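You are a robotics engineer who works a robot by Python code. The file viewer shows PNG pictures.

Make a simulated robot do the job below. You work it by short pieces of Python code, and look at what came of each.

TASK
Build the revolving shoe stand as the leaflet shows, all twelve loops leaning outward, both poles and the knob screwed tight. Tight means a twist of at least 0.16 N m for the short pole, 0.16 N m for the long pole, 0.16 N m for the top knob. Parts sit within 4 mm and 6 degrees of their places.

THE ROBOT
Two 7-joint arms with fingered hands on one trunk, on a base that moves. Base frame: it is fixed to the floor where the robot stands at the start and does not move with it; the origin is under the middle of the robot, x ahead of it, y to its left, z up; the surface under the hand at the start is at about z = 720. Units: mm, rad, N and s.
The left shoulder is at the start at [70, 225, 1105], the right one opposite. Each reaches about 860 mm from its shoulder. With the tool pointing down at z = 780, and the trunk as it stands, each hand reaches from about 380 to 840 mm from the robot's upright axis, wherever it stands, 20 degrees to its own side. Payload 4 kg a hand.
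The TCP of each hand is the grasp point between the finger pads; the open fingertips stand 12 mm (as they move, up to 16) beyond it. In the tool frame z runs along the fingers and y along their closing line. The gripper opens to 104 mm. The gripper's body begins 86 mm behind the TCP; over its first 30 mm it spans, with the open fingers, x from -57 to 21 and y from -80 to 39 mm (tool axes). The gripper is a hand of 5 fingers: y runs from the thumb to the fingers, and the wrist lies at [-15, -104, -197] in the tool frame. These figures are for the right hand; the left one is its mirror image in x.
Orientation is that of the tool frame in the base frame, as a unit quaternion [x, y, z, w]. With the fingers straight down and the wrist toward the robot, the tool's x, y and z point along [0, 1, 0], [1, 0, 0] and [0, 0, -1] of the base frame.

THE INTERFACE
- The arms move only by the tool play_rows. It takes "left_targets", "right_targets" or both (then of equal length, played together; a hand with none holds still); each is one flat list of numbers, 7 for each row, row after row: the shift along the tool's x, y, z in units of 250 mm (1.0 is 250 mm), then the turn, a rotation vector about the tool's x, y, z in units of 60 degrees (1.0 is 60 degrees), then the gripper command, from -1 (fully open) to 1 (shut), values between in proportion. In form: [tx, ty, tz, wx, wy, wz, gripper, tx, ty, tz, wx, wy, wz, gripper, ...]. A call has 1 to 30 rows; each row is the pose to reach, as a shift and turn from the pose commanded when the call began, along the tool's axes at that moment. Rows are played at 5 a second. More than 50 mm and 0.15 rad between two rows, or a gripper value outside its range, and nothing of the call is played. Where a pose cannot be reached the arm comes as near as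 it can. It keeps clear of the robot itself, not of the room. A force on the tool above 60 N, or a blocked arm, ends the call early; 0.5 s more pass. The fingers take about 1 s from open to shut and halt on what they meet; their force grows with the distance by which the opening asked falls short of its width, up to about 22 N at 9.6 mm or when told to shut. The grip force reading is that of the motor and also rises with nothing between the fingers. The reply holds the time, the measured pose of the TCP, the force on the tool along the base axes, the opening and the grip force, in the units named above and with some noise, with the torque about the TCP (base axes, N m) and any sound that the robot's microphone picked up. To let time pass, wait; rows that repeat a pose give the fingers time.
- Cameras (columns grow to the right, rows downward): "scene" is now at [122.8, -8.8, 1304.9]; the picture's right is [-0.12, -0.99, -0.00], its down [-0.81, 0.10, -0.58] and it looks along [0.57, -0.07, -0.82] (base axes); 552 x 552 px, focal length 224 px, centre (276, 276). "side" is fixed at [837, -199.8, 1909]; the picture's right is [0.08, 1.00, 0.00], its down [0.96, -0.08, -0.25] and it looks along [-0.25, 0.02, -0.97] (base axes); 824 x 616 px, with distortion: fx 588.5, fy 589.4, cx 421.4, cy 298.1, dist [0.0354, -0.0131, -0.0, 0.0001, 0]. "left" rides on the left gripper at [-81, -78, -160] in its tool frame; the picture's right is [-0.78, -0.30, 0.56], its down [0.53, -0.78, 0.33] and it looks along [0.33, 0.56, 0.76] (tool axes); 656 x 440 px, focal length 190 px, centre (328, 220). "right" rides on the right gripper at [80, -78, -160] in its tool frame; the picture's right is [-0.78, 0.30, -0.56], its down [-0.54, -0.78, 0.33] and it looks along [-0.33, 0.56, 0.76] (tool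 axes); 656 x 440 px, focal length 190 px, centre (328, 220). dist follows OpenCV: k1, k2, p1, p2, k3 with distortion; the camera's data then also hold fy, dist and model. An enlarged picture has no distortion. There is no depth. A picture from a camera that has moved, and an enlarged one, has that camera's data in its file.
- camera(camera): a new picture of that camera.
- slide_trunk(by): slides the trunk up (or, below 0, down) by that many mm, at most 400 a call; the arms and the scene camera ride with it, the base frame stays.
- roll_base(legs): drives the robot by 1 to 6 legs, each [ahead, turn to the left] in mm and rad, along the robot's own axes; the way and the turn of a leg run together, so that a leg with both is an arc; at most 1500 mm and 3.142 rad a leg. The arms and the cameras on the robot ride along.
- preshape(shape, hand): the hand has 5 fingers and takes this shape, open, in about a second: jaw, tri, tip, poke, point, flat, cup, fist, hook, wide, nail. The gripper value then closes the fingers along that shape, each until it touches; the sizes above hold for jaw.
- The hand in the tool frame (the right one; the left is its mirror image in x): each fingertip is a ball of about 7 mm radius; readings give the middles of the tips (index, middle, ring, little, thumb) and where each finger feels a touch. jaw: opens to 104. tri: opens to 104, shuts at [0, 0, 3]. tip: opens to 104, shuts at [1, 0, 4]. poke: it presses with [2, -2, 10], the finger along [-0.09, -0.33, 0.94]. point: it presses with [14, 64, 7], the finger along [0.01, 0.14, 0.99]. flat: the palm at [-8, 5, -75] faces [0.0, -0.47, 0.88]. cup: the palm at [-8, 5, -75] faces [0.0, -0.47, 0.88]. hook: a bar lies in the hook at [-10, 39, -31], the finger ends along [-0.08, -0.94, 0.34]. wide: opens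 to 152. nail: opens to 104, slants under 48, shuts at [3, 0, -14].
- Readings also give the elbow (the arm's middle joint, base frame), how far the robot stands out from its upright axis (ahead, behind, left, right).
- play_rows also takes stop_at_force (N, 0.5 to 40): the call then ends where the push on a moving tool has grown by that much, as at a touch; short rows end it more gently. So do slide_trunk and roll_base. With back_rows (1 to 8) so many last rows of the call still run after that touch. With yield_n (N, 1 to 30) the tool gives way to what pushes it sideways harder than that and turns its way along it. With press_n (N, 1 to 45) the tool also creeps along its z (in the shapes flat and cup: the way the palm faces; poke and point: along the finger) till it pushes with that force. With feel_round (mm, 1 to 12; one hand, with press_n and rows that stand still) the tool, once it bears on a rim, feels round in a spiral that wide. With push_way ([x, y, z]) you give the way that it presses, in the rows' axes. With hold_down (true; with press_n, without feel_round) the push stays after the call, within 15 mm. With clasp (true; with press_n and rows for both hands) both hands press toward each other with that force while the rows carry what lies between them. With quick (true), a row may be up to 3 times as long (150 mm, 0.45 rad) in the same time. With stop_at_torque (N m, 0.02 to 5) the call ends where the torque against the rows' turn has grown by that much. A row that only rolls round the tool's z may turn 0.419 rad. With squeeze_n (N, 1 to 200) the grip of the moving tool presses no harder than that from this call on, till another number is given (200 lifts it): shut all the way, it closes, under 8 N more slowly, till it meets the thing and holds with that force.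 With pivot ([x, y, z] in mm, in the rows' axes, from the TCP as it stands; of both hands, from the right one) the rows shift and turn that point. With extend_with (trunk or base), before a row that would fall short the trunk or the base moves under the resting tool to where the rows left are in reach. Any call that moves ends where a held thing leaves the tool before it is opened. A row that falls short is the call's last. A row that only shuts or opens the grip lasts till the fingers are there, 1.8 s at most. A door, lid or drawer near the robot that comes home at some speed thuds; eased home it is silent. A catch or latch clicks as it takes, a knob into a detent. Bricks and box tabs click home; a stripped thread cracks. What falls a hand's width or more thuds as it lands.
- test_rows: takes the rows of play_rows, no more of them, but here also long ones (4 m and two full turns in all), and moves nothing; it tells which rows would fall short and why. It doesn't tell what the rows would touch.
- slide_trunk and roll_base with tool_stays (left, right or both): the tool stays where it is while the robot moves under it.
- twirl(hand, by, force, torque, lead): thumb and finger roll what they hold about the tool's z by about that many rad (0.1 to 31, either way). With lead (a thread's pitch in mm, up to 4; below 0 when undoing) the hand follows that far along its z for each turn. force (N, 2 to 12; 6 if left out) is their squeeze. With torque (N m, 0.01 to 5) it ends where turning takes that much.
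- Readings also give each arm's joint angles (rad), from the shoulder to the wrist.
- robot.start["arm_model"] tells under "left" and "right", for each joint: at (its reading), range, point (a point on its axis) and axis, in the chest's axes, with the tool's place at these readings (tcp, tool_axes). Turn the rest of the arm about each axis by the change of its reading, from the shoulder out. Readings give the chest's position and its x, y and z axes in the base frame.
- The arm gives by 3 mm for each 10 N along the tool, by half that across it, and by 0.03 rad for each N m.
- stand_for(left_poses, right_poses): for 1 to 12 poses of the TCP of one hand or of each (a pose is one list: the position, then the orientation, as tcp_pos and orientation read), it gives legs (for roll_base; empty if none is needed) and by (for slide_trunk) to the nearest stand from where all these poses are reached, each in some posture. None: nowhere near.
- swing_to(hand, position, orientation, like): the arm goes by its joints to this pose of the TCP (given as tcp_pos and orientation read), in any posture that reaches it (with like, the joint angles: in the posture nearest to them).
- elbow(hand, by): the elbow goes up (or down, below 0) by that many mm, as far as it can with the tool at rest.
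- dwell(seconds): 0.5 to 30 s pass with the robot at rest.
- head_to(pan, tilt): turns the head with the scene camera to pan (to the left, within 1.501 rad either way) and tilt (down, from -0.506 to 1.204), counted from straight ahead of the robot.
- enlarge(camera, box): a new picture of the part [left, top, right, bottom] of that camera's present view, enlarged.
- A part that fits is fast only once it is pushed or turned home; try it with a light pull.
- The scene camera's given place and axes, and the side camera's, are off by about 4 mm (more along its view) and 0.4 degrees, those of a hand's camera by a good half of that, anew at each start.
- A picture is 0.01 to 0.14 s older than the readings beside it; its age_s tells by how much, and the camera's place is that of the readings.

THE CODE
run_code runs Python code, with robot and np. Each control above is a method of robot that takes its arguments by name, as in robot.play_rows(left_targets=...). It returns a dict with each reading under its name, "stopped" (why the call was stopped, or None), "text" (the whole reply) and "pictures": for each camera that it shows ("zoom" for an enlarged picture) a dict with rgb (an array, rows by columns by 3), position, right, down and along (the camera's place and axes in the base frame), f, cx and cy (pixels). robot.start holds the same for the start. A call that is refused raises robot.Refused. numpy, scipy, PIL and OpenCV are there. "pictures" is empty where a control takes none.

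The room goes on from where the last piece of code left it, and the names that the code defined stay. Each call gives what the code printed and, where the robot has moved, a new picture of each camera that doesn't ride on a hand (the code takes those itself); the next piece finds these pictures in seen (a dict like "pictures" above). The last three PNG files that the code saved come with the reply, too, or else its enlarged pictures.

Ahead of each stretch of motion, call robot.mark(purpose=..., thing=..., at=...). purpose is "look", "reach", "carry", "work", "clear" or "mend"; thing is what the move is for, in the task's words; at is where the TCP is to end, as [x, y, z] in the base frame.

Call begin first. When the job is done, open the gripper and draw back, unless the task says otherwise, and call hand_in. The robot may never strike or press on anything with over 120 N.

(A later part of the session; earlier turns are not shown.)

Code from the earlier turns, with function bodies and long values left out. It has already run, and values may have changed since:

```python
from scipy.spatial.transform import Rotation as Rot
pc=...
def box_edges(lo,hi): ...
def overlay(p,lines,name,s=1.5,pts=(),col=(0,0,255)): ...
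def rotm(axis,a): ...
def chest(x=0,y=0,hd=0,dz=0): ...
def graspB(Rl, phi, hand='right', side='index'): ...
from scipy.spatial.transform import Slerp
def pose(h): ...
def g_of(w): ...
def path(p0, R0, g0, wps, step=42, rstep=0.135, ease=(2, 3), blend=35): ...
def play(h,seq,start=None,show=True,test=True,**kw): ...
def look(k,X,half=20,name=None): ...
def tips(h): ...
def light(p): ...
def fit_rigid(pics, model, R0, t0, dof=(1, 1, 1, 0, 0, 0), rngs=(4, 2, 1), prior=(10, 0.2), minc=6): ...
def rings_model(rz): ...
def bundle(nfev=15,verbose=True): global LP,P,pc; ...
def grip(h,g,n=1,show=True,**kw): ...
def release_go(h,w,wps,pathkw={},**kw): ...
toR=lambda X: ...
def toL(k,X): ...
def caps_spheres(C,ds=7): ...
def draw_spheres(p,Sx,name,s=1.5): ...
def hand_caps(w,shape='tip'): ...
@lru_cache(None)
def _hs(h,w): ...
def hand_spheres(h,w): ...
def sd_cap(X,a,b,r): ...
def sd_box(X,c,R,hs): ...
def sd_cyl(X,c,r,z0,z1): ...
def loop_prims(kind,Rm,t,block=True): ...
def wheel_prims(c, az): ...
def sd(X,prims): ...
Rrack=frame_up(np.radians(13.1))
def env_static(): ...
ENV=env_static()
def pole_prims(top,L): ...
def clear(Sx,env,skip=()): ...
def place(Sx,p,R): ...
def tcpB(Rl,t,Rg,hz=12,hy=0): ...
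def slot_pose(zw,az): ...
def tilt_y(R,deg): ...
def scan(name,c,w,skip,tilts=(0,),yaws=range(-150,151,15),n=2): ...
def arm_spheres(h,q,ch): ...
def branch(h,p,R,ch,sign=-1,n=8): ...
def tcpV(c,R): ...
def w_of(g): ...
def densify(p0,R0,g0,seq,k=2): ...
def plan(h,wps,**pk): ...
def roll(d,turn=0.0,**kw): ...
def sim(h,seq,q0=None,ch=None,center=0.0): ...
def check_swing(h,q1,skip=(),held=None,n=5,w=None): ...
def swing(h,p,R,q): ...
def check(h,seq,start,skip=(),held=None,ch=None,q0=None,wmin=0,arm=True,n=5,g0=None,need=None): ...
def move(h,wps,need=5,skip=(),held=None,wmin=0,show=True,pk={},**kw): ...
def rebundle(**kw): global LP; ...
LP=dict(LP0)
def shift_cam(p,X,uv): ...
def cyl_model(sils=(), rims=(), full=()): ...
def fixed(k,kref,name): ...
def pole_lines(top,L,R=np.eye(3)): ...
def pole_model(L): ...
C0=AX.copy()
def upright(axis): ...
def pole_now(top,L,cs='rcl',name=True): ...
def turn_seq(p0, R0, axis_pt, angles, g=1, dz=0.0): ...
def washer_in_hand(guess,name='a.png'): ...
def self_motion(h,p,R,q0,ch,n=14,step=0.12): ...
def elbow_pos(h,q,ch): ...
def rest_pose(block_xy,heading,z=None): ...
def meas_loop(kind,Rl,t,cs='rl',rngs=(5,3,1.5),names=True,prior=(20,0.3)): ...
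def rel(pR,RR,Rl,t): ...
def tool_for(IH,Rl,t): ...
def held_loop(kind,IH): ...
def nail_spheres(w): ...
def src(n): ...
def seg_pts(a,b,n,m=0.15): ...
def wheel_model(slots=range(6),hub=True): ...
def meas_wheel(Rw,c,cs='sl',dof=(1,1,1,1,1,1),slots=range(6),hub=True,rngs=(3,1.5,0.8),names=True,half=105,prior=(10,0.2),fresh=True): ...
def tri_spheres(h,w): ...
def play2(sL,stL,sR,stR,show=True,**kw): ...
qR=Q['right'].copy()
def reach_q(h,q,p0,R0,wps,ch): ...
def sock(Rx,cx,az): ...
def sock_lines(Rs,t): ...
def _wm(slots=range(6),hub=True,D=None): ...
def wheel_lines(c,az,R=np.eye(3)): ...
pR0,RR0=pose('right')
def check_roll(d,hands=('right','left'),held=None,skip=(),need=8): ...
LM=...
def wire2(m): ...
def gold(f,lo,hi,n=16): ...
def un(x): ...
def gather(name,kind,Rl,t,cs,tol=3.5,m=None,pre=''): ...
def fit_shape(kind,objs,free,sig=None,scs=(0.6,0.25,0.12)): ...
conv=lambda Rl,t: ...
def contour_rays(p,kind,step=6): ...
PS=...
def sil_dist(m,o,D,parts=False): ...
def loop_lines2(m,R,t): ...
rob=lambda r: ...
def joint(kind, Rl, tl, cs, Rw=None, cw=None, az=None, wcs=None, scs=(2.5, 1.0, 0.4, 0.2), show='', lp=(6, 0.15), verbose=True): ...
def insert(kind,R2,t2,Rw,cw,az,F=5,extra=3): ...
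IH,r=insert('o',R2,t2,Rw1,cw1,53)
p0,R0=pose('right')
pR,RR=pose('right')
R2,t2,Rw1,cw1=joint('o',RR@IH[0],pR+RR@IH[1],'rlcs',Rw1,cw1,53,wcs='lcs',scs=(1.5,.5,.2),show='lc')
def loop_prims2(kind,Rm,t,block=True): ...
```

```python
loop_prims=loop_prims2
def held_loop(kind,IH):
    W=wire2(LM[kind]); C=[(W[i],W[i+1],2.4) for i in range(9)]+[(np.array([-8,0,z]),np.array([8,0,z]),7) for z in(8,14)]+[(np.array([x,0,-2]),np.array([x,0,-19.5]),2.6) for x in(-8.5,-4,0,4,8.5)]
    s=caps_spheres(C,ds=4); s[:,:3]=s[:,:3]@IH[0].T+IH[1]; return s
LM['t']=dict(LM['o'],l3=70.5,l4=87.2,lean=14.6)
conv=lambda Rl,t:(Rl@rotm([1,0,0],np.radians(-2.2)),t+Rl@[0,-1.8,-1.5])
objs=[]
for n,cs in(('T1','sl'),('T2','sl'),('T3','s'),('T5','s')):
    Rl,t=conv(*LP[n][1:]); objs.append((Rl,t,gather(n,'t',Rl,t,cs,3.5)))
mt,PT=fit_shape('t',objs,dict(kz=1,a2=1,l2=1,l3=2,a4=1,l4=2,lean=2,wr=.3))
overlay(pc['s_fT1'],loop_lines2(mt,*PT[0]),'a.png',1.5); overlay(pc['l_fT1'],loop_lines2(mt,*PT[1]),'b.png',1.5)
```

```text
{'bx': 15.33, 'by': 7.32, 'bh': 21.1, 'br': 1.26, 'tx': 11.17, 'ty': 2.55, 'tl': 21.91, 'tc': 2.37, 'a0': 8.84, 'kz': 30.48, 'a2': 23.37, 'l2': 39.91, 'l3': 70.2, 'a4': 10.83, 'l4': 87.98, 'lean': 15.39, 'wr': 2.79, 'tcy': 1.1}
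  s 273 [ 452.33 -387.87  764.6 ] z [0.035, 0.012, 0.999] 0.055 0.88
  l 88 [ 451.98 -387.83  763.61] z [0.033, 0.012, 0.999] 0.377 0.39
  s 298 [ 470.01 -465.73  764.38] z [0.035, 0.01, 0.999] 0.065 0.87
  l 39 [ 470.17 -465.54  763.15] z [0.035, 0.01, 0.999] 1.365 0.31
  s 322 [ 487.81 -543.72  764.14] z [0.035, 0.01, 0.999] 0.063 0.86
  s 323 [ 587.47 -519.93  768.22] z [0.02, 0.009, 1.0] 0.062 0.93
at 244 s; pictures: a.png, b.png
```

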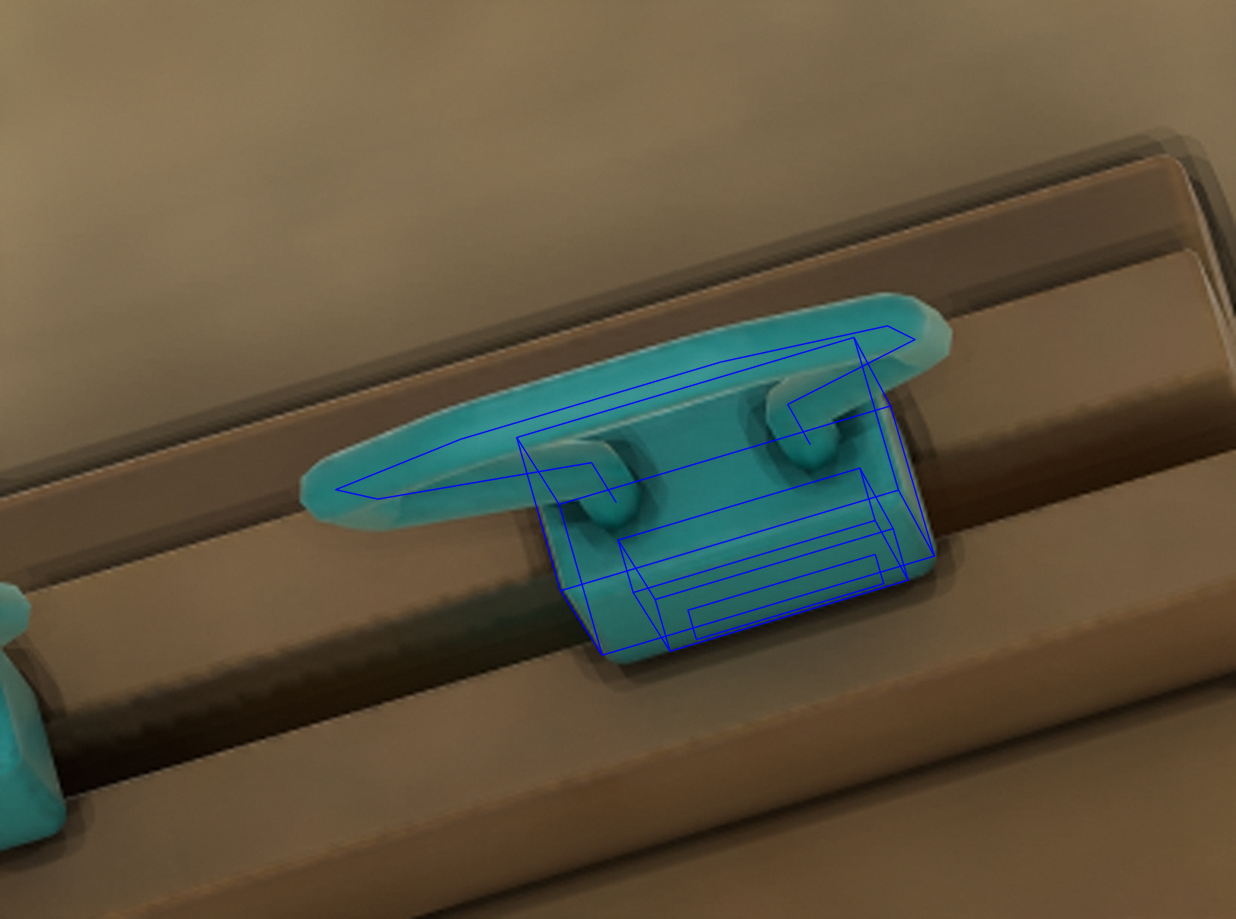

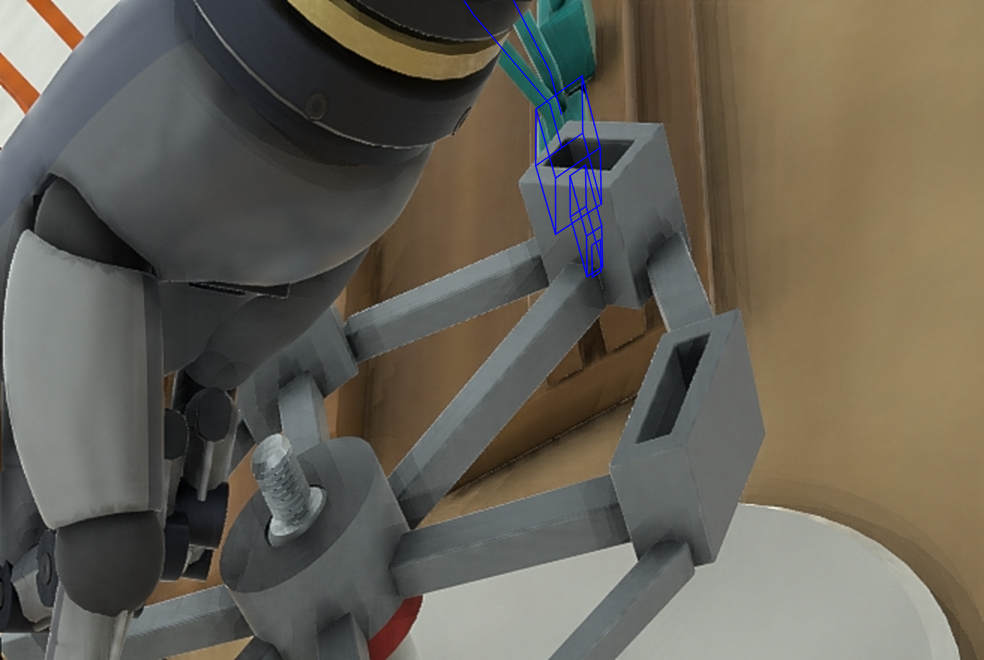

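```python
for n in list(LP):
    if n=='L1': continue
    k,Rl,t=LP[n]; LP[n]=(k,*conv(Rl,t))
LP['L2']=('o',PS[4][0],PS[4][1]+(PS[4][1]-pc['s_bL2']['position'])*0.003); LP['L3']=('o',PS[5][0],PS[5][1]+(PS[5][1]-pc['s_bL2']['position'])*0.003)
for n in LP:
    if n!='L1': ENV[n]=loop_prims(*LP[n])
def prim_lines(prs):
    L=[]
    for pr in prs:
        if pr[0]=='box': L+=[(pr[1]+pr[2]@a,pr[1]+pr[2]@b) for a,b in box_edges(-pr[3],pr[3])]
        elif pr[0]=='cap': L.append((pr[1],pr[2]))
    return L
print([(p[1],p[3]) for p in ENV['rack']]); print(LP['L2'])
look('s_k',[LP['L2'][2]+[10,0,0]],95); overlay(pc['s_k'],prim_lines(ENV['rack']+ENV['L2']),'a.png',2)
look('l_k',[[600,-320,745]],75); overlay(pc['l_k'],prim_lines(ENV['rack']+ENV['L2']),'b.png',2)
```

```text
[(array([ 578.93, -481.57,  725.5 ]), array([160. , 130. ,   7.5])), (array([ 480.07, -504.58,  749.07]), array([160.,  15.,  13.])), (array([ 578.93, -481.57,  749.07]), array([160.,  15.,  13.])), (array([ 677.78, -458.57,  749.07]), array([160.,  15.,  13.]))]
('o', array([[-0.94,  0.13,  0.31],
       [-0.34, -0.36, -0.87],
       [ 0.  , -0.93,  0.38]]), array([ 613.55, -449.42,  744.72]))
at 244 s; pictures: a.png, b.png
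```

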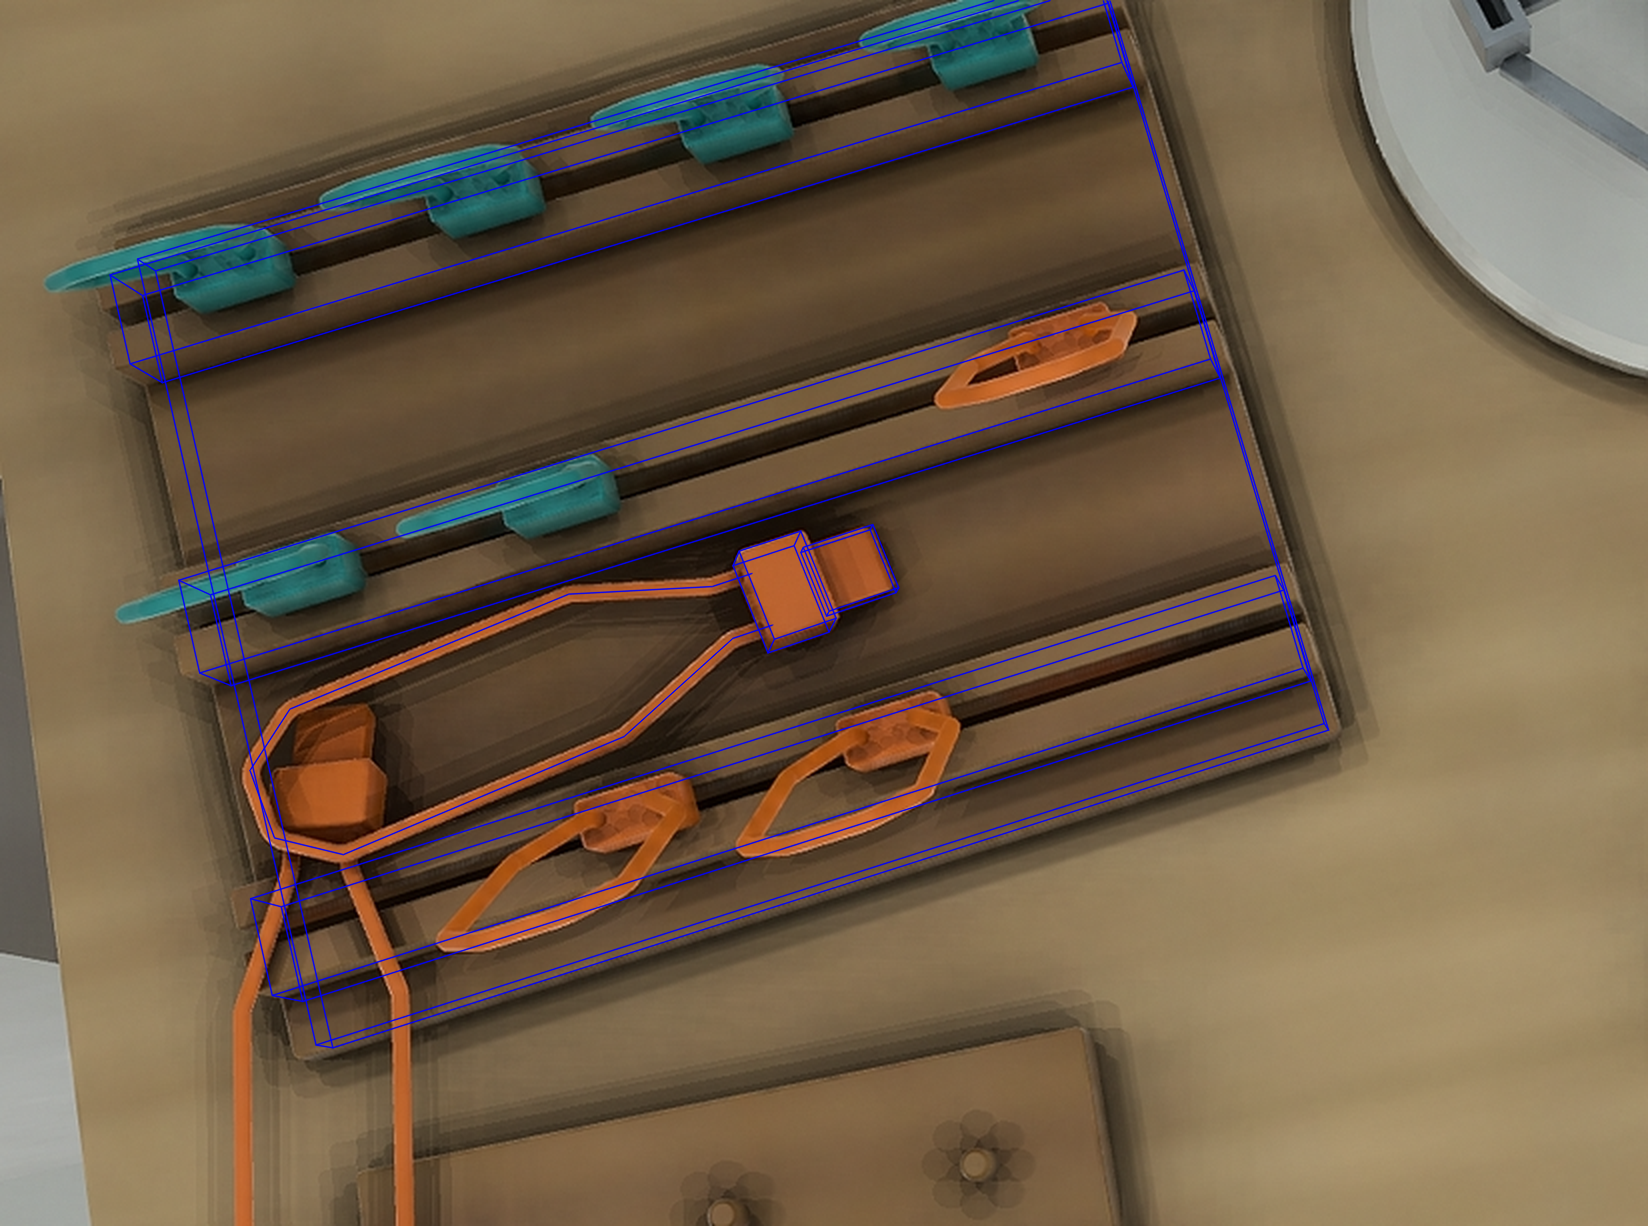

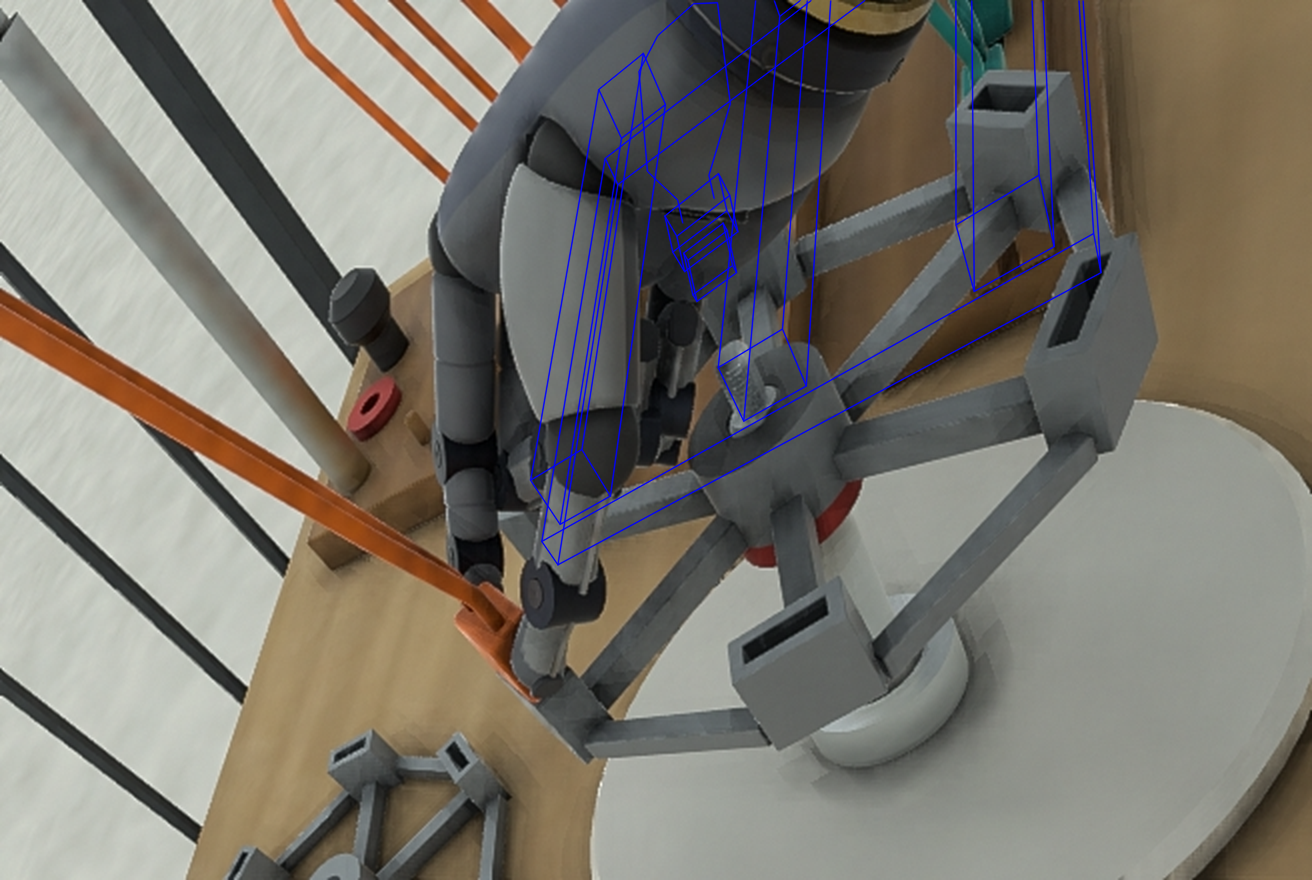

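```python
rk=ENV['rack']; ENV['rack']=[(rk[0][0],rk[0][1],rk[0][2],np.array([166,134,7.5]))]+[('box',p[1]+Rrack@[0,dy,0],p[2],np.array([166,16.3,13.])) for p,dy in zip(rk[1:],(0,-0.5,-1.5))]
k,Rl,t=LP['L2']; ux=-Rl[:,0]; print(ux)
out=[]
for phi in(70,80,90,100,110):
  for ro in(-15,0,15):
    for d in(0,4,7,10):
      Rr=Rl@rotm([0,0,1],np.radians(ro)); Rg_=graspB(Rr,phi,'right','little'); pg_=tcpB(Rl,t+ux*d,Rg_,hz=14,hy=-1.5)
      c=clear(place(hand_spheres('right',30),pg_,Rg_),ENV,('L2',)); out.append((c[0][0],phi,ro,d,c[:3]))
for o in sorted(out,key=lambda x:-x[0])[:10]: print(o)
for o in out:
    if o[1]==90 and o[2]==0: print(o)
```

```text
[ 0.94  0.34 -0.  ]
(-5.2, 80, 0, 4, [(-5.2, 'rack'), (-3.3, 'T5'), (-0.3, 'O2')])
(-5.4, 90, 0, 4, [(-5.4, 'rack'), (-1.1, 'O2'), (3.1, 'T1')])
(-5.6, 100, 0, 4, [(-5.6, 'rack'), (-0.8, 'O2'), (8.4, 'T1')])
(-6.2, 70, -15, 0, [(-6.2, 'rack'), (-4.5, 'T5'), (-4.1, 'O2')])
(-6.3, 80, 0, 7, [(-6.3, 'rack'), (-2.7, 'O2'), (-1.8, 'T5')])
(-6.6, 80, 0, 10, [(-6.6, 'rack'), (-5.7, 'O2'), (-0.8, 'T5')])
(-6.6, 110, 0, 7, [(-6.6, 'rack'), (-5.9, 'O1'), (-4.7, 'T1')])
(-6.7, 100, 0, 7, [(-6.7, 'rack'), (-3.8, 'O2'), (8.3, 'O1')])
(-6.8, 90, 0, 7, [(-6.8, 'rack'), (-3.8, 'O2'), (5.9, 'T1')])
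(-6.8, 110, 0, 4, [(-6.8, 'rack'), (-5.6, 'O1'), (-5.3, 'T1')])
(-8.7, 90, 0, 0, [(-8.7, 'rack'), (-0.5, 'T1'), (2.8, 'O2')])
(-5.4, 90, 0, 4, [(-5.4, 'rack'), (-1.1, 'O2'), (3.1, 'T1')])
(-6.8, 90, 0, 7, [(-6.8, 'rack'), (-3.8, 'O2'), (5.9, 'T1')])
(-7.7, 90, 0, 10, [(-7.7, 'rack'), (-6.1, 'O2'), (8.7, 'T1')])
at 244 s; pictures: none, as the robot has not moved
```

```python
ZW1=854.8; WAZ=52.3
ENV['wheel1']=wheel_prims(C0+[0,0,ZW1],WAZ); ENV['S0']=loop_prims('o',*slot_pose(ZW1-1,WAZ))
out=[]
for phi in(75,80,85,90,95,100,105):
    best=None
    for ro in(-8,0,8):
      for d in(0,2,4,6):
        Rr=Rl@rotm([0,0,1],np.radians(ro)); Rg_=graspB(Rr,phi,'right','little'); pg_=tcpB(Rl,t+ux*d,Rg_,hz=27.5,hy=0)
        c=clear(place(hand_spheres('right',22),pg_,Rg_),ENV,('L2',))
        if best is None or c[0][0]>best[0]: best=(c[0][0],phi,ro,d,c[:4])
    print(best)
print()
qF=None
for az in(-8,-30,-68,15):
  for phi in(50,60,70,80,90):
    Rs,ts=slot_pose(ZW1-1,az); Rg_=graspB(Rs,phi,'right','little'); pg_=tcpB(Rs,ts,Rg_,hz=27.5)
    E=dict(ENV,wheel1=wheel_prims(C0+[0,0,ZW1],az),S0=loop_prims('o',*slot_pose(ZW1-1,az+(60 if az!=-68 else 120))),own=loop_prims('o',Rs,ts)[2:7])
    q,e,m,j,me=reach_q('right',qR,pR0,RR0,[(pg_+[0,0,60],Rg_,0),(pg_,None,0)],chest(-26))
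    print(az,phi,clear(place(hand_spheres('right',22),pg_,Rg_),E)[:3],clear(arm_spheres('right',q,chest(-26)),E)[:1],f'e{e:.0f} m{m:.2f} j{j}',q)
```

```text
(-9.1, 75, -8, 6, [(-9.1, 'T5'), (-6.4, 'rack'), (4.1, 'O2'), (6.9, 'O3')])
(-2.9, 80, -8, 2, [(-2.9, 'rack'), (-2.7, 'T5'), (1.7, 'O2'), (11.9, 'O3')])
(-0.9, 85, -8, 0, [(-0.9, 'rack'), (-0.0, 'O2'), (4.2, 'T5'), (15.8, 'O3')])
(-1.6, 90, 0, 4, [(-1.6, 'rack'), (0.6, 'O2'), (2.5, 'T1'), (4.3, 'T5')])
(-1.9, 95, 0, 4, [(-1.9, 'rack'), (-0.3, 'O2'), (1.9, 'T1'), (12.2, 'T5')])
(-2.2, 100, -8, 0, [(-2.2, 'O2'), (-2.0, 'rack'), (17.6, 'O1'), (22.9, 'T1')])
(-2.3, 105, -8, 0, [(-2.3, 'rack'), (-1.8, 'O2'), (10.1, 'O1'), (24.0, 'T5')])

-8 50 [(12.6, 'own'), (18.4, 'wheel1'), (23.5, 'S0')] [(132.5, 'wheel1')] e0 m0.26 j4 [ 1.72  1.02 -2.04  2.14  0.42 -0.49  0.14]
-8 60 [(18.4, 'wheel1'), (20.5, 'own'), (23.0, 'S0')] [(107.6, 'wheel1')] e0 m0.21 j4 [ 1.65  1.03 -2.07  2.19 -0.03 -0.58  0.38]
-8 70 [(18.5, 'wheel1'), (19.5, 'S0'), (23.4, 'pole1')] [(81.3, 'wheel1')] e0 m0.16 j4 [ 1.61  1.   -2.15  2.21 -0.41 -0.7   0.57]
-8 80 [(8.4, 'pole1'), (12.0, 'wheel1'), (16.9, 'S0')] [(56.0, 'wheel1')] e0 m0.14 j4 [ 1.61  0.94 -2.28  2.19 -0.71 -0.88  0.71]
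-8 90 [(-7.7, 'pole1'), (4.9, 'wheel1'), (15.6, 'S0')] [(33.8, 'wheel1')] e0 m0.13 j4 [ 1.62  0.84 -2.43  2.13 -0.91 -1.11  0.79]
-30 50 [(12.6, 'own'), (18.4, 'wheel1'), (23.5, 'S0')] [(132.5, 'wheel1')] e0 m0.22 j4 [ 1.74  0.95 -2.08  2.25  0.27 -0.96  0.53]
-30 60 [(18.4, 'wheel1'), (20.5, 'own'), (23.0, 'S0')] [(107.6, 'wheel1')] e0 m0.17 j4 [ 1.72  0.89 -2.17  2.28  0.01 -1.11  0.62]
-30 70 [(18.5, 'wheel1'), (19.5, 'S0'), (23.4, 'pole1')] [(81.3, 'wheel1')] e0 m0.15 j4 [ 1.71  0.8  -2.29  2.28 -0.2  -1.28  0.69]
-30 80 [(8.4, 'pole1'), (12.0, 'wheel1'), (16.9, 'S0')] [(56.0, 'wheel1')] e0 m0.14 j3 [ 1.7   0.69 -2.43  2.25 -0.37 -1.47  0.75]
-30 90 [(-7.7, 'pole1'), (4.9, 'wheel1'), (15.6, 'S0')] [(33.8, 'wheel1')] e0 m0.03 j3 [ 1.67  0.58 -2.53  2.19 -0.49 -1.65  0.76]
-68 50 [(12.6, 'own'), (18.4, 'wheel1'), (50.9, 'pole1')] [(117.4, 'own')] e0 m0.22 j4 [ 1.8   0.65 -2.14  2.27  0.54 -1.67  1.07]
-68 60 [(18.4, 'wheel1'), (20.5, 'own'), (38.0, 'pole1')] [(107.6, 'wheel1')] e0 m0.19 j6 [ 1.79  0.53 -2.22  2.24  0.49 -1.82  1.09]
-68 70 [(18.5, 'wheel1'), (23.3, 'pole1'), (27.6, 'own')] [(81.3, 'wheel1')] e0 m0.06 j6 [ 1.77  0.41 -2.3   2.19  0.45 -1.95  1.1 ]
-68 80 [(8.4, 'pole1'), (12.0, 'wheel1'), (33.3, 'own')] [(56.0, 'wheel1')] e0 m0.02 j6 [ 1.83  0.18 -2.5   2.13  0.57 -1.99  1.24]
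-68 90 [(-7.7, 'pole1'), (4.9, 'wheel1'), (33.4, 'own')] [(51.7, 'wheel1')] e52 m0.02 j3 [ 1.8   0.04 -2.55  2.07  0.63 -1.99  1.27]
15 50 [(12.6, 'own'), (18.4, 'wheel1'), (23.5, 'S0')] [(132.5, 'wheel1')] e0 m0.02 j3 [ 2.06  0.82 -2.49  1.98  1.09  0.1  -0.54]
15 60 [(18.4, 'wheel1'), (20.5, 'own'), (23.0, 'S0')] [(107.6, 'wheel1')] e0 m0.22 j4 [ 1.69  1.02 -2.08  2.03  0.23 -0.04 -0.02]
15 70 [(18.5, 'wheel1'), (19.5, 'S0'), (23.4, 'pole1')] [(81.3, 'wheel1')] e0 m0.17 j4 [ 1.32  1.09 -1.75  2.05 -0.52 -0.07  0.46]
15 80 [(8.4, 'pole1'), (12.0, 'wheel1'), (16.9, 'S0')] [(56.0, 'wheel1')] e0 m0.14 j4 [ 1.26  1.09 -1.78  2.03 -1.47 -0.25  1.23]
15 90 [(-7.7, 'pole1'), (4.9, 'wheel1'), (15.6, 'S0')] [(33.8, 'wheel1')] e0 m0.12 j4 [ 1.48  0.99 -2.18  1.98 -1.57 -0.63  1.27]
at 244 s; pictures: none, as the robot has not moved
```

```python
out=[]
for phi in(84,86,88,90,93):
  for ro in(-8,-6,-4,-2,0):
    for yw in(-4,0,4):
      for d in(0,1.5,3,4.5):
        Rr=Rl@rotm([0,0,1],np.radians(ro))@rotm([0,1,0],np.radians(yw)); Rg_=graspB(Rr,phi,'right','little'); pg_=tcpB(Rl,t+ux*d,Rg_,hz=27.5,hy=-0.5)
        c=dict((n,v) for v,n in clear(place(hand_spheres('right',25),pg_,Rg_),{n:ENV[n] for n in('rack','O1','O2','O3','T1','T2','T5')}))
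        out.append((round(min(c['rack']+3,c['O2']+1,c['T1']-3,c['T5']-1),1),phi,ro,yw,d,c))
for o in sorted(out,key=lambda x:-x[0])[:8]: print(o)
for o in sorted([o for o in out if o[3]==0],key=lambda x:-x[0])[:5]: print(o)
```

```text
(1.7, 88, -2, -4, 1.5, {'rack': -1.3, 'O2': 0.8, 'T5': 3.0, 'T1': 7.2, 'O3': 20.6, 'T2': 31.8, 'O1': 42.2})
(1.3, 88, -4, -4, 0, {'rack': -1.7, 'O2': 0.4, 'T5': 4.5, 'T1': 12.5, 'O3': 20.0, 'T2': 36.1, 'O1': 41.8})
(1.3, 90, 0, 4, 4.5, {'rack': -1.7, 'O2': 1.3, 'T5': 4.5, 'T1': 8.2, 'T2': 21.6, 'O3': 22.2, 'O1': 36.1})
(1.2, 84, -8, 4, 0, {'rack': -1.8, 'T5': 2.4, 'O2': 2.5, 'O3': 16.5, 'T1': 36.0, 'O1': 40.3, 'T2': 43.7})
(1.2, 86, -8, 4, 0, {'rack': -1.8, 'O2': 1.3, 'T5': 5.4, 'O3': 17.4, 'T1': 33.5, 'O1': 38.2, 'T2': 42.9})
(1.2, 86, -6, 0, 0, {'rack': -1.7, 'O2': 0.2, 'T5': 3.5, 'O3': 17.9, 'T1': 24.4, 'T2': 40.1, 'O1': 43.0})
(1.2, 88, -4, 4, 1.5, {'rack': -1.8, 'O2': 1.2, 'T5': 4.6, 'T1': 19.6, 'O3': 20.2, 'T2': 32.1, 'O1': 38.2})
(1.2, 88, -2, 4, 3, {'rack': -1.8, 'O2': 1.7, 'T5': 3.2, 'T1': 14.4, 'O3': 20.7, 'T2': 27.7, 'O1': 38.9})
(1.2, 86, -6, 0, 0, {'rack': -1.7, 'O2': 0.2, 'T5': 3.5, 'O3': 17.9, 'T1': 24.4, 'T2': 40.1, 'O1': 43.0})
(1.1, 84, -8, 0, 0, {'rack': -1.7, 'O2': 0.1, 'T5': 3.0, 'O3': 15.5, 'T1': 34.1, 'O1': 45.7, 'T2': 46.8})
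(1.0, 88, -2, 0, 1.5, {'rack': -2.0, 'O2': 1.3, 'T5': 2.7, 'T1': 9.6, 'O3': 20.9, 'T2': 29.0, 'O1': 40.8})
(0.9, 86, -4, 0, 1.5, {'rack': -1.8, 'O2': 0.4, 'T5': 1.9, 'O3': 18.4, 'T1': 19.2, 'T2': 35.8, 'O1': 43.4})
(0.9, 88, -4, 0, 0, {'rack': -2.1, 'O2': 0.9, 'T5': 4.1, 'T1': 14.8, 'O3': 20.4, 'T2': 33.4, 'O1': 40.2})
at 244 s; pictures: none, as the robot has not moved
```

```python
def best_dir(Sx,p,R,envs,L=170,skip0=10,show=4,dirs=None):
    E={n:ENV[n] for n in envs if n in ENV}; S0=place(Sx,p,R); out=[]
    for a in np.arange(-.4,.41,.1):
        for b in np.arange(-.5,.51,.1):
            u=Rrack@np.array([b,a,1.]); u/=np.linalg.norm(u)
            cs=[clear(S0+np.r_[u*s,0],E)[0] for s in np.arange(skip0,L,12)]; out.append((min(cs),round(a,1),round(b,1),u))
    out.sort(key=lambda x:-x[0][0])
    for o in out[:show]: print(o)
    return out[0][3]
Rr=Rl@rotm([0,0,1],np.radians(-4)); RgL2=graspB(Rr,88,'right','little'); pgL2=tcpB(Rl,t,RgL2,hz=27.5,hy=-0.5); print(pgL2,RgL2,Rrack)
near=('rack','O1','O2','O3','T1','T2','T3','T5','T6','L3')
uin=best_dir(hand_spheres('right',27),pgL2,RgL2,near)
IH2=rel(pgL2,RgL2,Rl,t)
uout=best_dir(np.r_[hand_spheres('right',22),held_loop('o',IH2)],pgL2,RgL2,near)
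```

```text
[ 622.12 -472.4   759.04] [[-0.32  0.95  0.05]
 [ 0.88  0.31 -0.35]
 [-0.35 -0.07 -0.94]] [[ 0.23  0.97  0.  ]
 [-0.97  0.23  0.  ]
 [ 0.    0.    1.  ]]
((3.8, 'rack'), np.float64(0.3), np.float64(0.2), array([ 0.32, -0.12,  0.94]))
((3.2, 'rack'), np.float64(0.2), np.float64(-0.1), array([0.17, 0.14, 0.98]))
((3.2, 'rack'), np.float64(0.2), np.float64(-0.0), array([0.19, 0.04, 0.98]))
((3.2, 'O2'), np.float64(0.3), np.float64(0.1), array([ 0.3 , -0.03,  0.95]))
((5.4, 'rack'), np.float64(0.2), np.float64(-0.0), array([0.19, 0.04, 0.98]))
((5.3, 'O2'), np.float64(0.2), np.float64(-0.1), array([0.17, 0.14, 0.98]))
((5.0, 'O2'), np.float64(0.2), np.float64(-0.2), array([0.14, 0.23, 0.96]))
((4.9, 'O2'), np.float64(0.3), np.float64(0.2), array([ 0.32, -0.12,  0.94]))
at 244 s; pictures: none, as the robot has not moved
```

```python
uin=Rrack@np.array([0,.2,1]); uin/=np.linalg.norm(uin)
p0,R0=pose('right'); ENV['S0']=loop_prims('o',R2,t2); g=g_of(44)
wps=[(p0-R0[:,2]*45+[0,0,15],None,None),([520,-220,990],Slerp([0,1],Rot.from_matrix([R0,RgL2]))(0.4).as_matrix(),None),(pgL2+uin*235+[-20,15,0],RgL2,g_of(28)),(pgL2+uin*170,None,None),(pgL2+uin*28,None,None)]
seq=[(p0,R0,g)]+path(p0,R0,g,wps); check('right',seq,(p0,R0),g0=g,n=8)
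```

```text
22 rows; ik err 0.0 margin 0.13 j 4 | ['hand-wheel1:4.8@0', 'hand-O2:5.1@21', 'hand-S0:5.6@0', 'hand-T5:9.7@18', 'hand-pole1:10.1@0', 'hand-rack:15.7@21', 'hand-L2:18.9@21', 'hand-O3:22.2@21'] q [ 1.53  1.01 -1.91  1.25  1.27 -0.61  0.04]
at 244 s; pictures: none, as the robot has not moved
```

```python
robot.mark(purpose='clear',thing='orange loop',at=(p0-R0[:,2]*45).tolist())
r=play('right',seq[:5],(p0,R0),show=False) if False else None
robot.mark(purpose='reach',thing='orange loop',at=pgL2.tolist())
r=play('right',seq,(p0,R0))
k,Rl,t=LP['L2']; RL2,tL2=joint('o',Rl,t,'r',scs=(2,1,.4,.2),show='r'); overlay(pc['r_f'],loop_lines2(LM['o'],RL2,tL2)+prim_lines(ENV['rack']),'b.png',2)
print(pose('right')[0]-(pgL2+uin*28))
Rw1,cw1=meas_wheel(Rw1,cw1,'sl',names=False,rngs=(4,2,1))
```

```text
t 249.2 stopped: None
   right_tcp_pos: [627.5, -470.4, 785.5]
   right_contact_force: [0.2, -0.2, 0.1]
   right_wrist_torque: [-0.02, 0.0, 0.01]
   right_width: 29.1
   right_finger_force: 0.0
   right_fingertips: [[-0.2, 21.4, 3.7], [-9.2, -4.8, -48.0], [-25.4, -6.8, -55.1], [-36.0, -8.1, -61.2], [0.1, -21.9, 3.5]]
   right_joint angles: [1.504, 1.011, -1.88, 1.246, 1.262, -0.625, 0.023]
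   right joints allow a turn about the tool's z of: [2.269, -1.047]
loop [ 613.4  -447.49  747.23] moved [-0.15  1.93  2.51] turned [-0.06  0.12  0.53] {'r': (426, 0.79)}
[ 0.44 -0.22 -1.46]
wheel sl [ 443.01 -143.15  854.62] az 52.32 up [0.0279, 0.0364, 0.9989] {'n': [257, 238], 'inl': 0.87, 'med': 0.16}
at 249 s; pictures: scene, side, a.png, b.png
```

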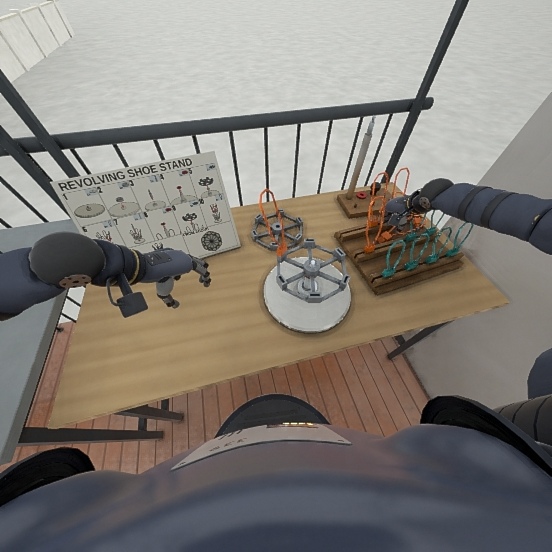

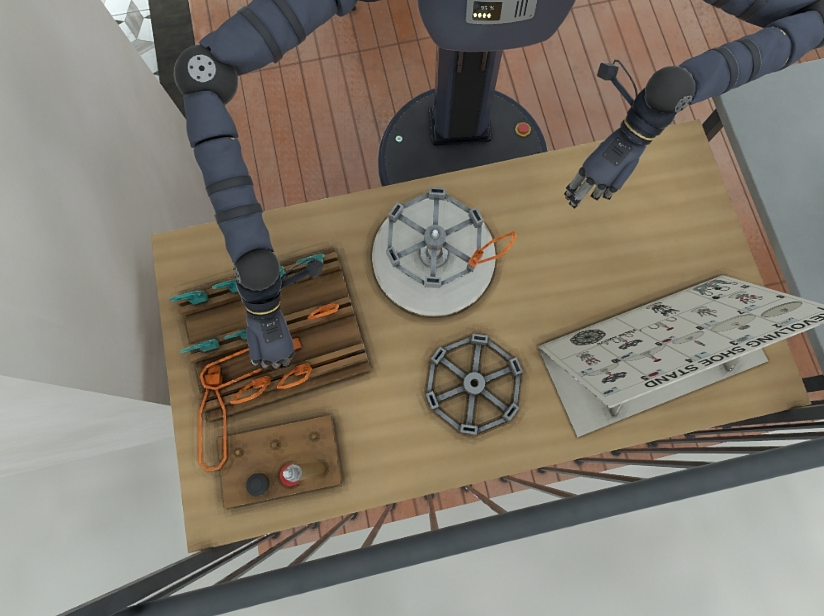

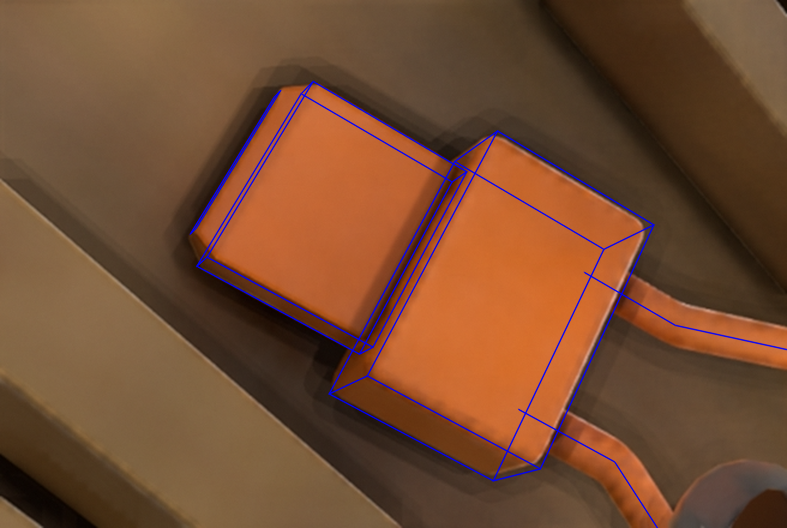

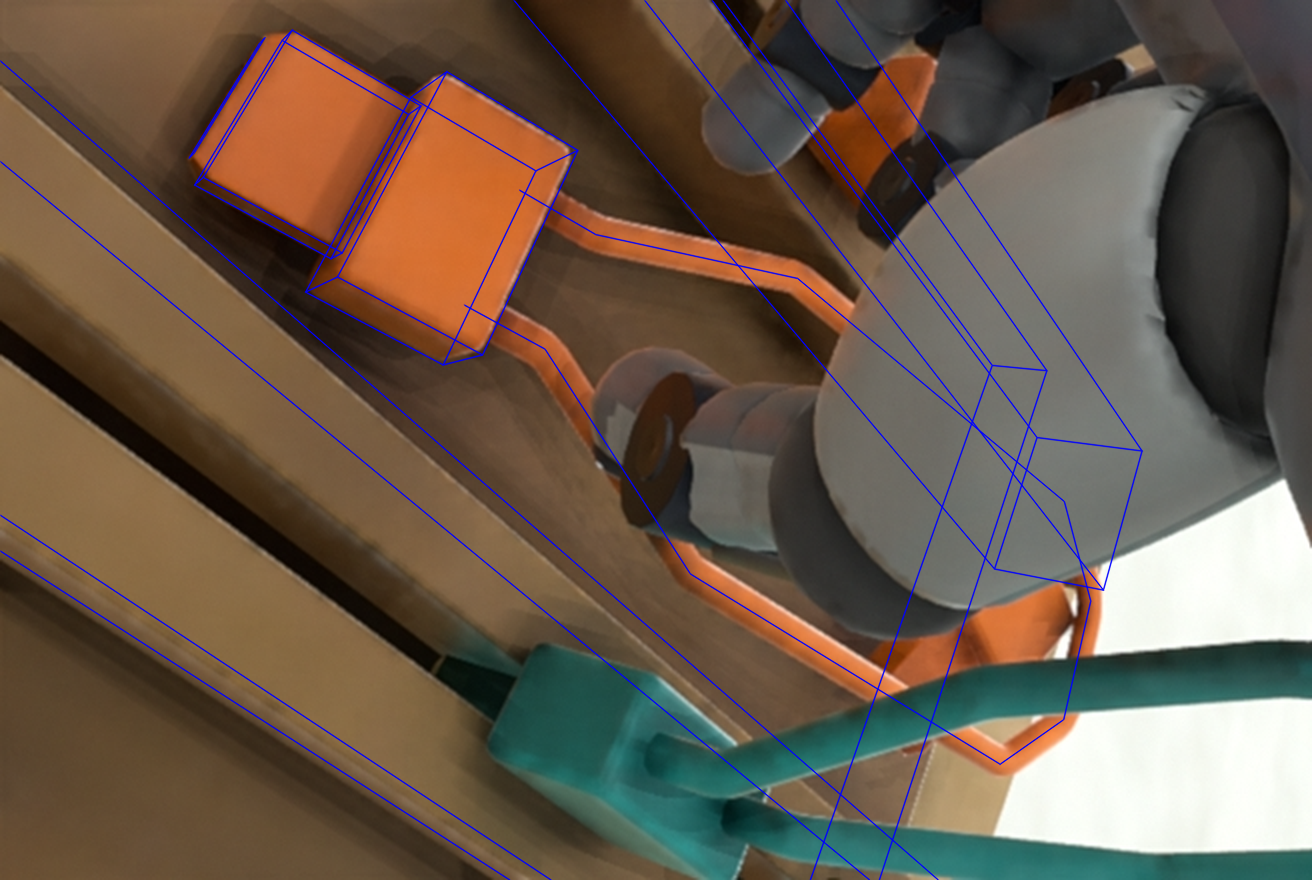

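```python
LP['L2']=('o',RL2,tL2)
pg_=tcpB(RL2,tL2,RgL2,hz=27.0,hy=0.3); p0,R0=pose('right'); print(pg_-p0)
seq=[(pg_+(p0-pg_)*f,RgL2,g_of(25.5)) for f in(0.8,0.55,0.3,0.15,0.05,0)]
r=play('right',seq,(p0,R0),stop_at_force=4)
R2,t2=joint('o',RL2,tL2,'r',scs=(2,1,.4,.2),show='r'); print('tips in loop frame',(tips('right')[[0,4]]-t2)@R2, pose('right')[0]-pg_)
```

```text
[ -6.05   1.03 -24.44]
t 250.8 stopped: None
   right_tcp_pos: [621.6, -469.4, 762.2]
   right_contact_force: [0.0, -0.6, 0.3]
   right_wrist_torque: [0.0, 0.03, 0.0]
   right_width: 27.1
   right_finger_force: 0.0
   right_fingertips: [[-0.2, 19.5, 4.1], [-9.2, -4.8, -48.0], [-25.4, -6.8, -55.1], [-36.9, -8.1, -61.8], [-0.2, -21.7, 3.2]]
   right_touch: [-, -, -, -, [2.4, -30.1, 0.9]]
   right_joint angles: [1.454, 1.009, -1.881, 1.244, 1.222, -0.579, 0.075]
   right joints allow a turn about the tool's z of: [2.269, 0.0]
loop [ 614.17 -449.08  747.08] moved [ 0.77 -1.59 -0.15] turned [-0.18 -0.07  0.6 ] {'r': (382, 0.69)}
tips in loop frame [[-18.99   2.64  27.59]
 [ 21.95  -2.04  27.57]] [ 0.44 -1.62 -0.2 ]
at 251 s; pictures: scene, side, a.png
```

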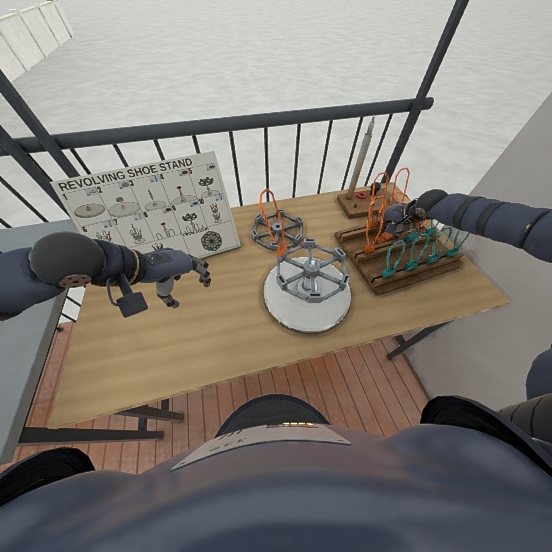

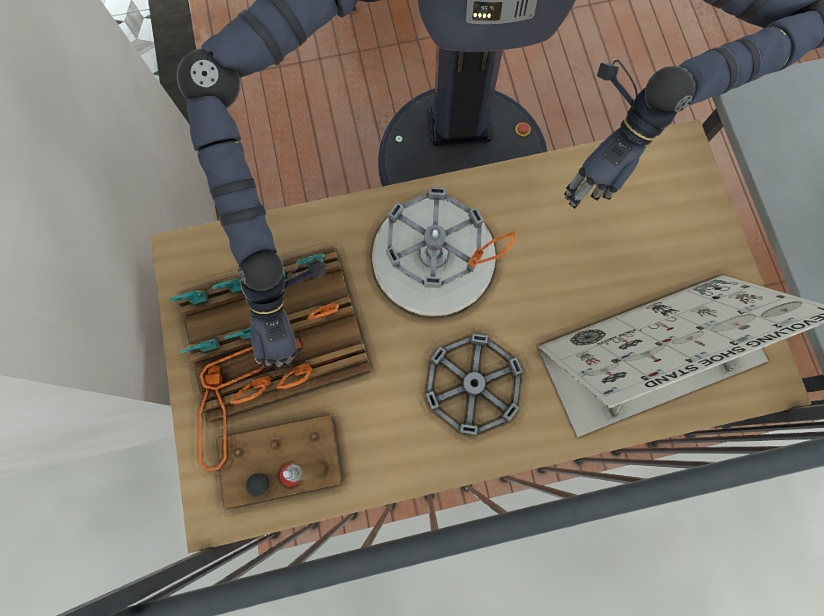

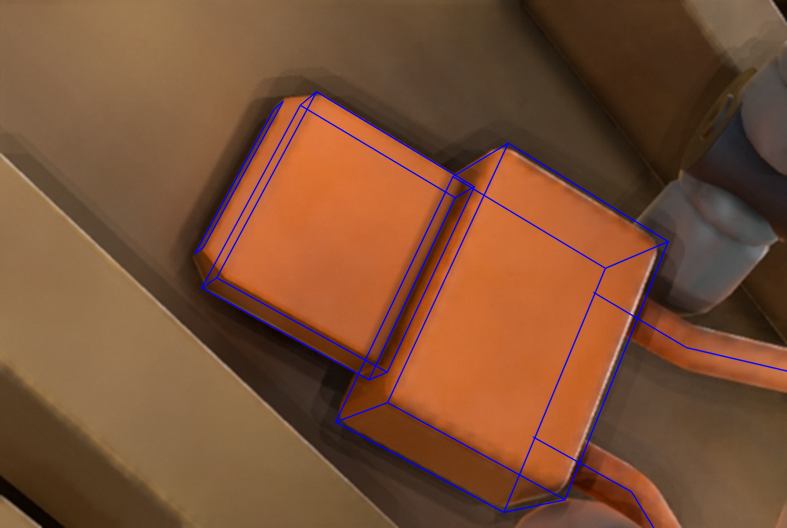

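```python
r=grip('right',1,squeeze_n=12)
R2,t2=joint('o',R2,t2,'r',scs=(2,1,.4,.2)); print('tips in loop frame',(tips('right')[[0,4]]-t2)@R2)
pR,RR=pose('right'); IH=rel(pR,RR,R2,t2)
robot.mark(purpose='carry',thing='orange loop',at=[528,-156,882])
r=play('right',[(pR+uin*s,RR,1) for s in(3,8,15,23)],(pR,RR))
pR,RR=pose('right'); R2,t2=joint('o',RR@IH[0],pR+RR@IH[1],'r',scs=(3,1.5,.5,.2),show='r'); overlay(pc['r_f'],loop_lines2(LM['o'],R2,t2),'b.png',2); print('tips in loop frame',(tips('right')[[0,4]]-t2)@R2)
IH=rel(pR,RR,R2,t2)
```

```text
t 251.9 stopped: None
   right_tcp_pos: [621.3, -469.5, 762.3]
   right_contact_force: [-0.4, -0.3, -0.1]
   right_mean force: [0.23, -0.13, 0.31]
   right_wrist_torque: [-0.02, -0.01, 0.01]
   right_width: 20.8
   right_finger_force: 5.5
   right_fingertips: [[-0.4, 15.3, 4.1], [-8.4, -3.7, -52.4], [-25.1, -6.7, -60.1], [-35.2, -7.3, -65.1], [-0.5, -17.4, 3.3]]
   right_touch: [[0.0, 12.5, 3.1], -, -, -, [0.7, -13.4, 4.4]]
   right_joint angles: [1.454, 1.009, -1.881, 1.244, 1.222, -0.579, 0.075]
   right joints allow a turn about the tool's z of: [2.269, 0.0]
loop [ 613.09 -448.46  747.53] moved [-1.08  0.62  0.45] turned [-0.24  0.7   2.97] {'r': (392, 0.64)}
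tips in loop frame [[-15.5    3.67  28.37]
 [ 16.75  -1.81  28.83]]
t 253.1 stopped: None
   right_tcp_pos: [626.6, -470.8, 783.8]
   right_contact_force: [-0.6, -0.2, 0.0]
   right_wrist_torque: [0.01, 0.01, 0.0]
   right_width: 20.8
   right_finger_force: 5.5
   right_fingertips: [[-0.4, 15.3, 4.1], [-8.0, -2.7, -56.8], [-25.4, -4.5, -65.3], [-37.3, -5.3, -70.1], [-0.2, -18.9, 2.2]]
   right_touch: [[1.4, 11.3, 2.7], -, -, -, [0.3, -13.4, 3.6]]
   right_joint angles: [1.489, 1.018, -1.861, 1.255, 1.248, -0.63, 0.04]
   right joints allow a turn about the tool's z of: [2.269, -1.047]
loop [ 617.38 -446.28  773.37] moved [0.67 1.07 1.87] turned [-4.23  2.24 -1.07] {'r': (352, 0.68)}
tips in loop frame [[-15.56   3.26  28.15]
 [ 18.11  -2.96  29.21]]
at 253 s; pictures: scene, side, a.png, b.png
```

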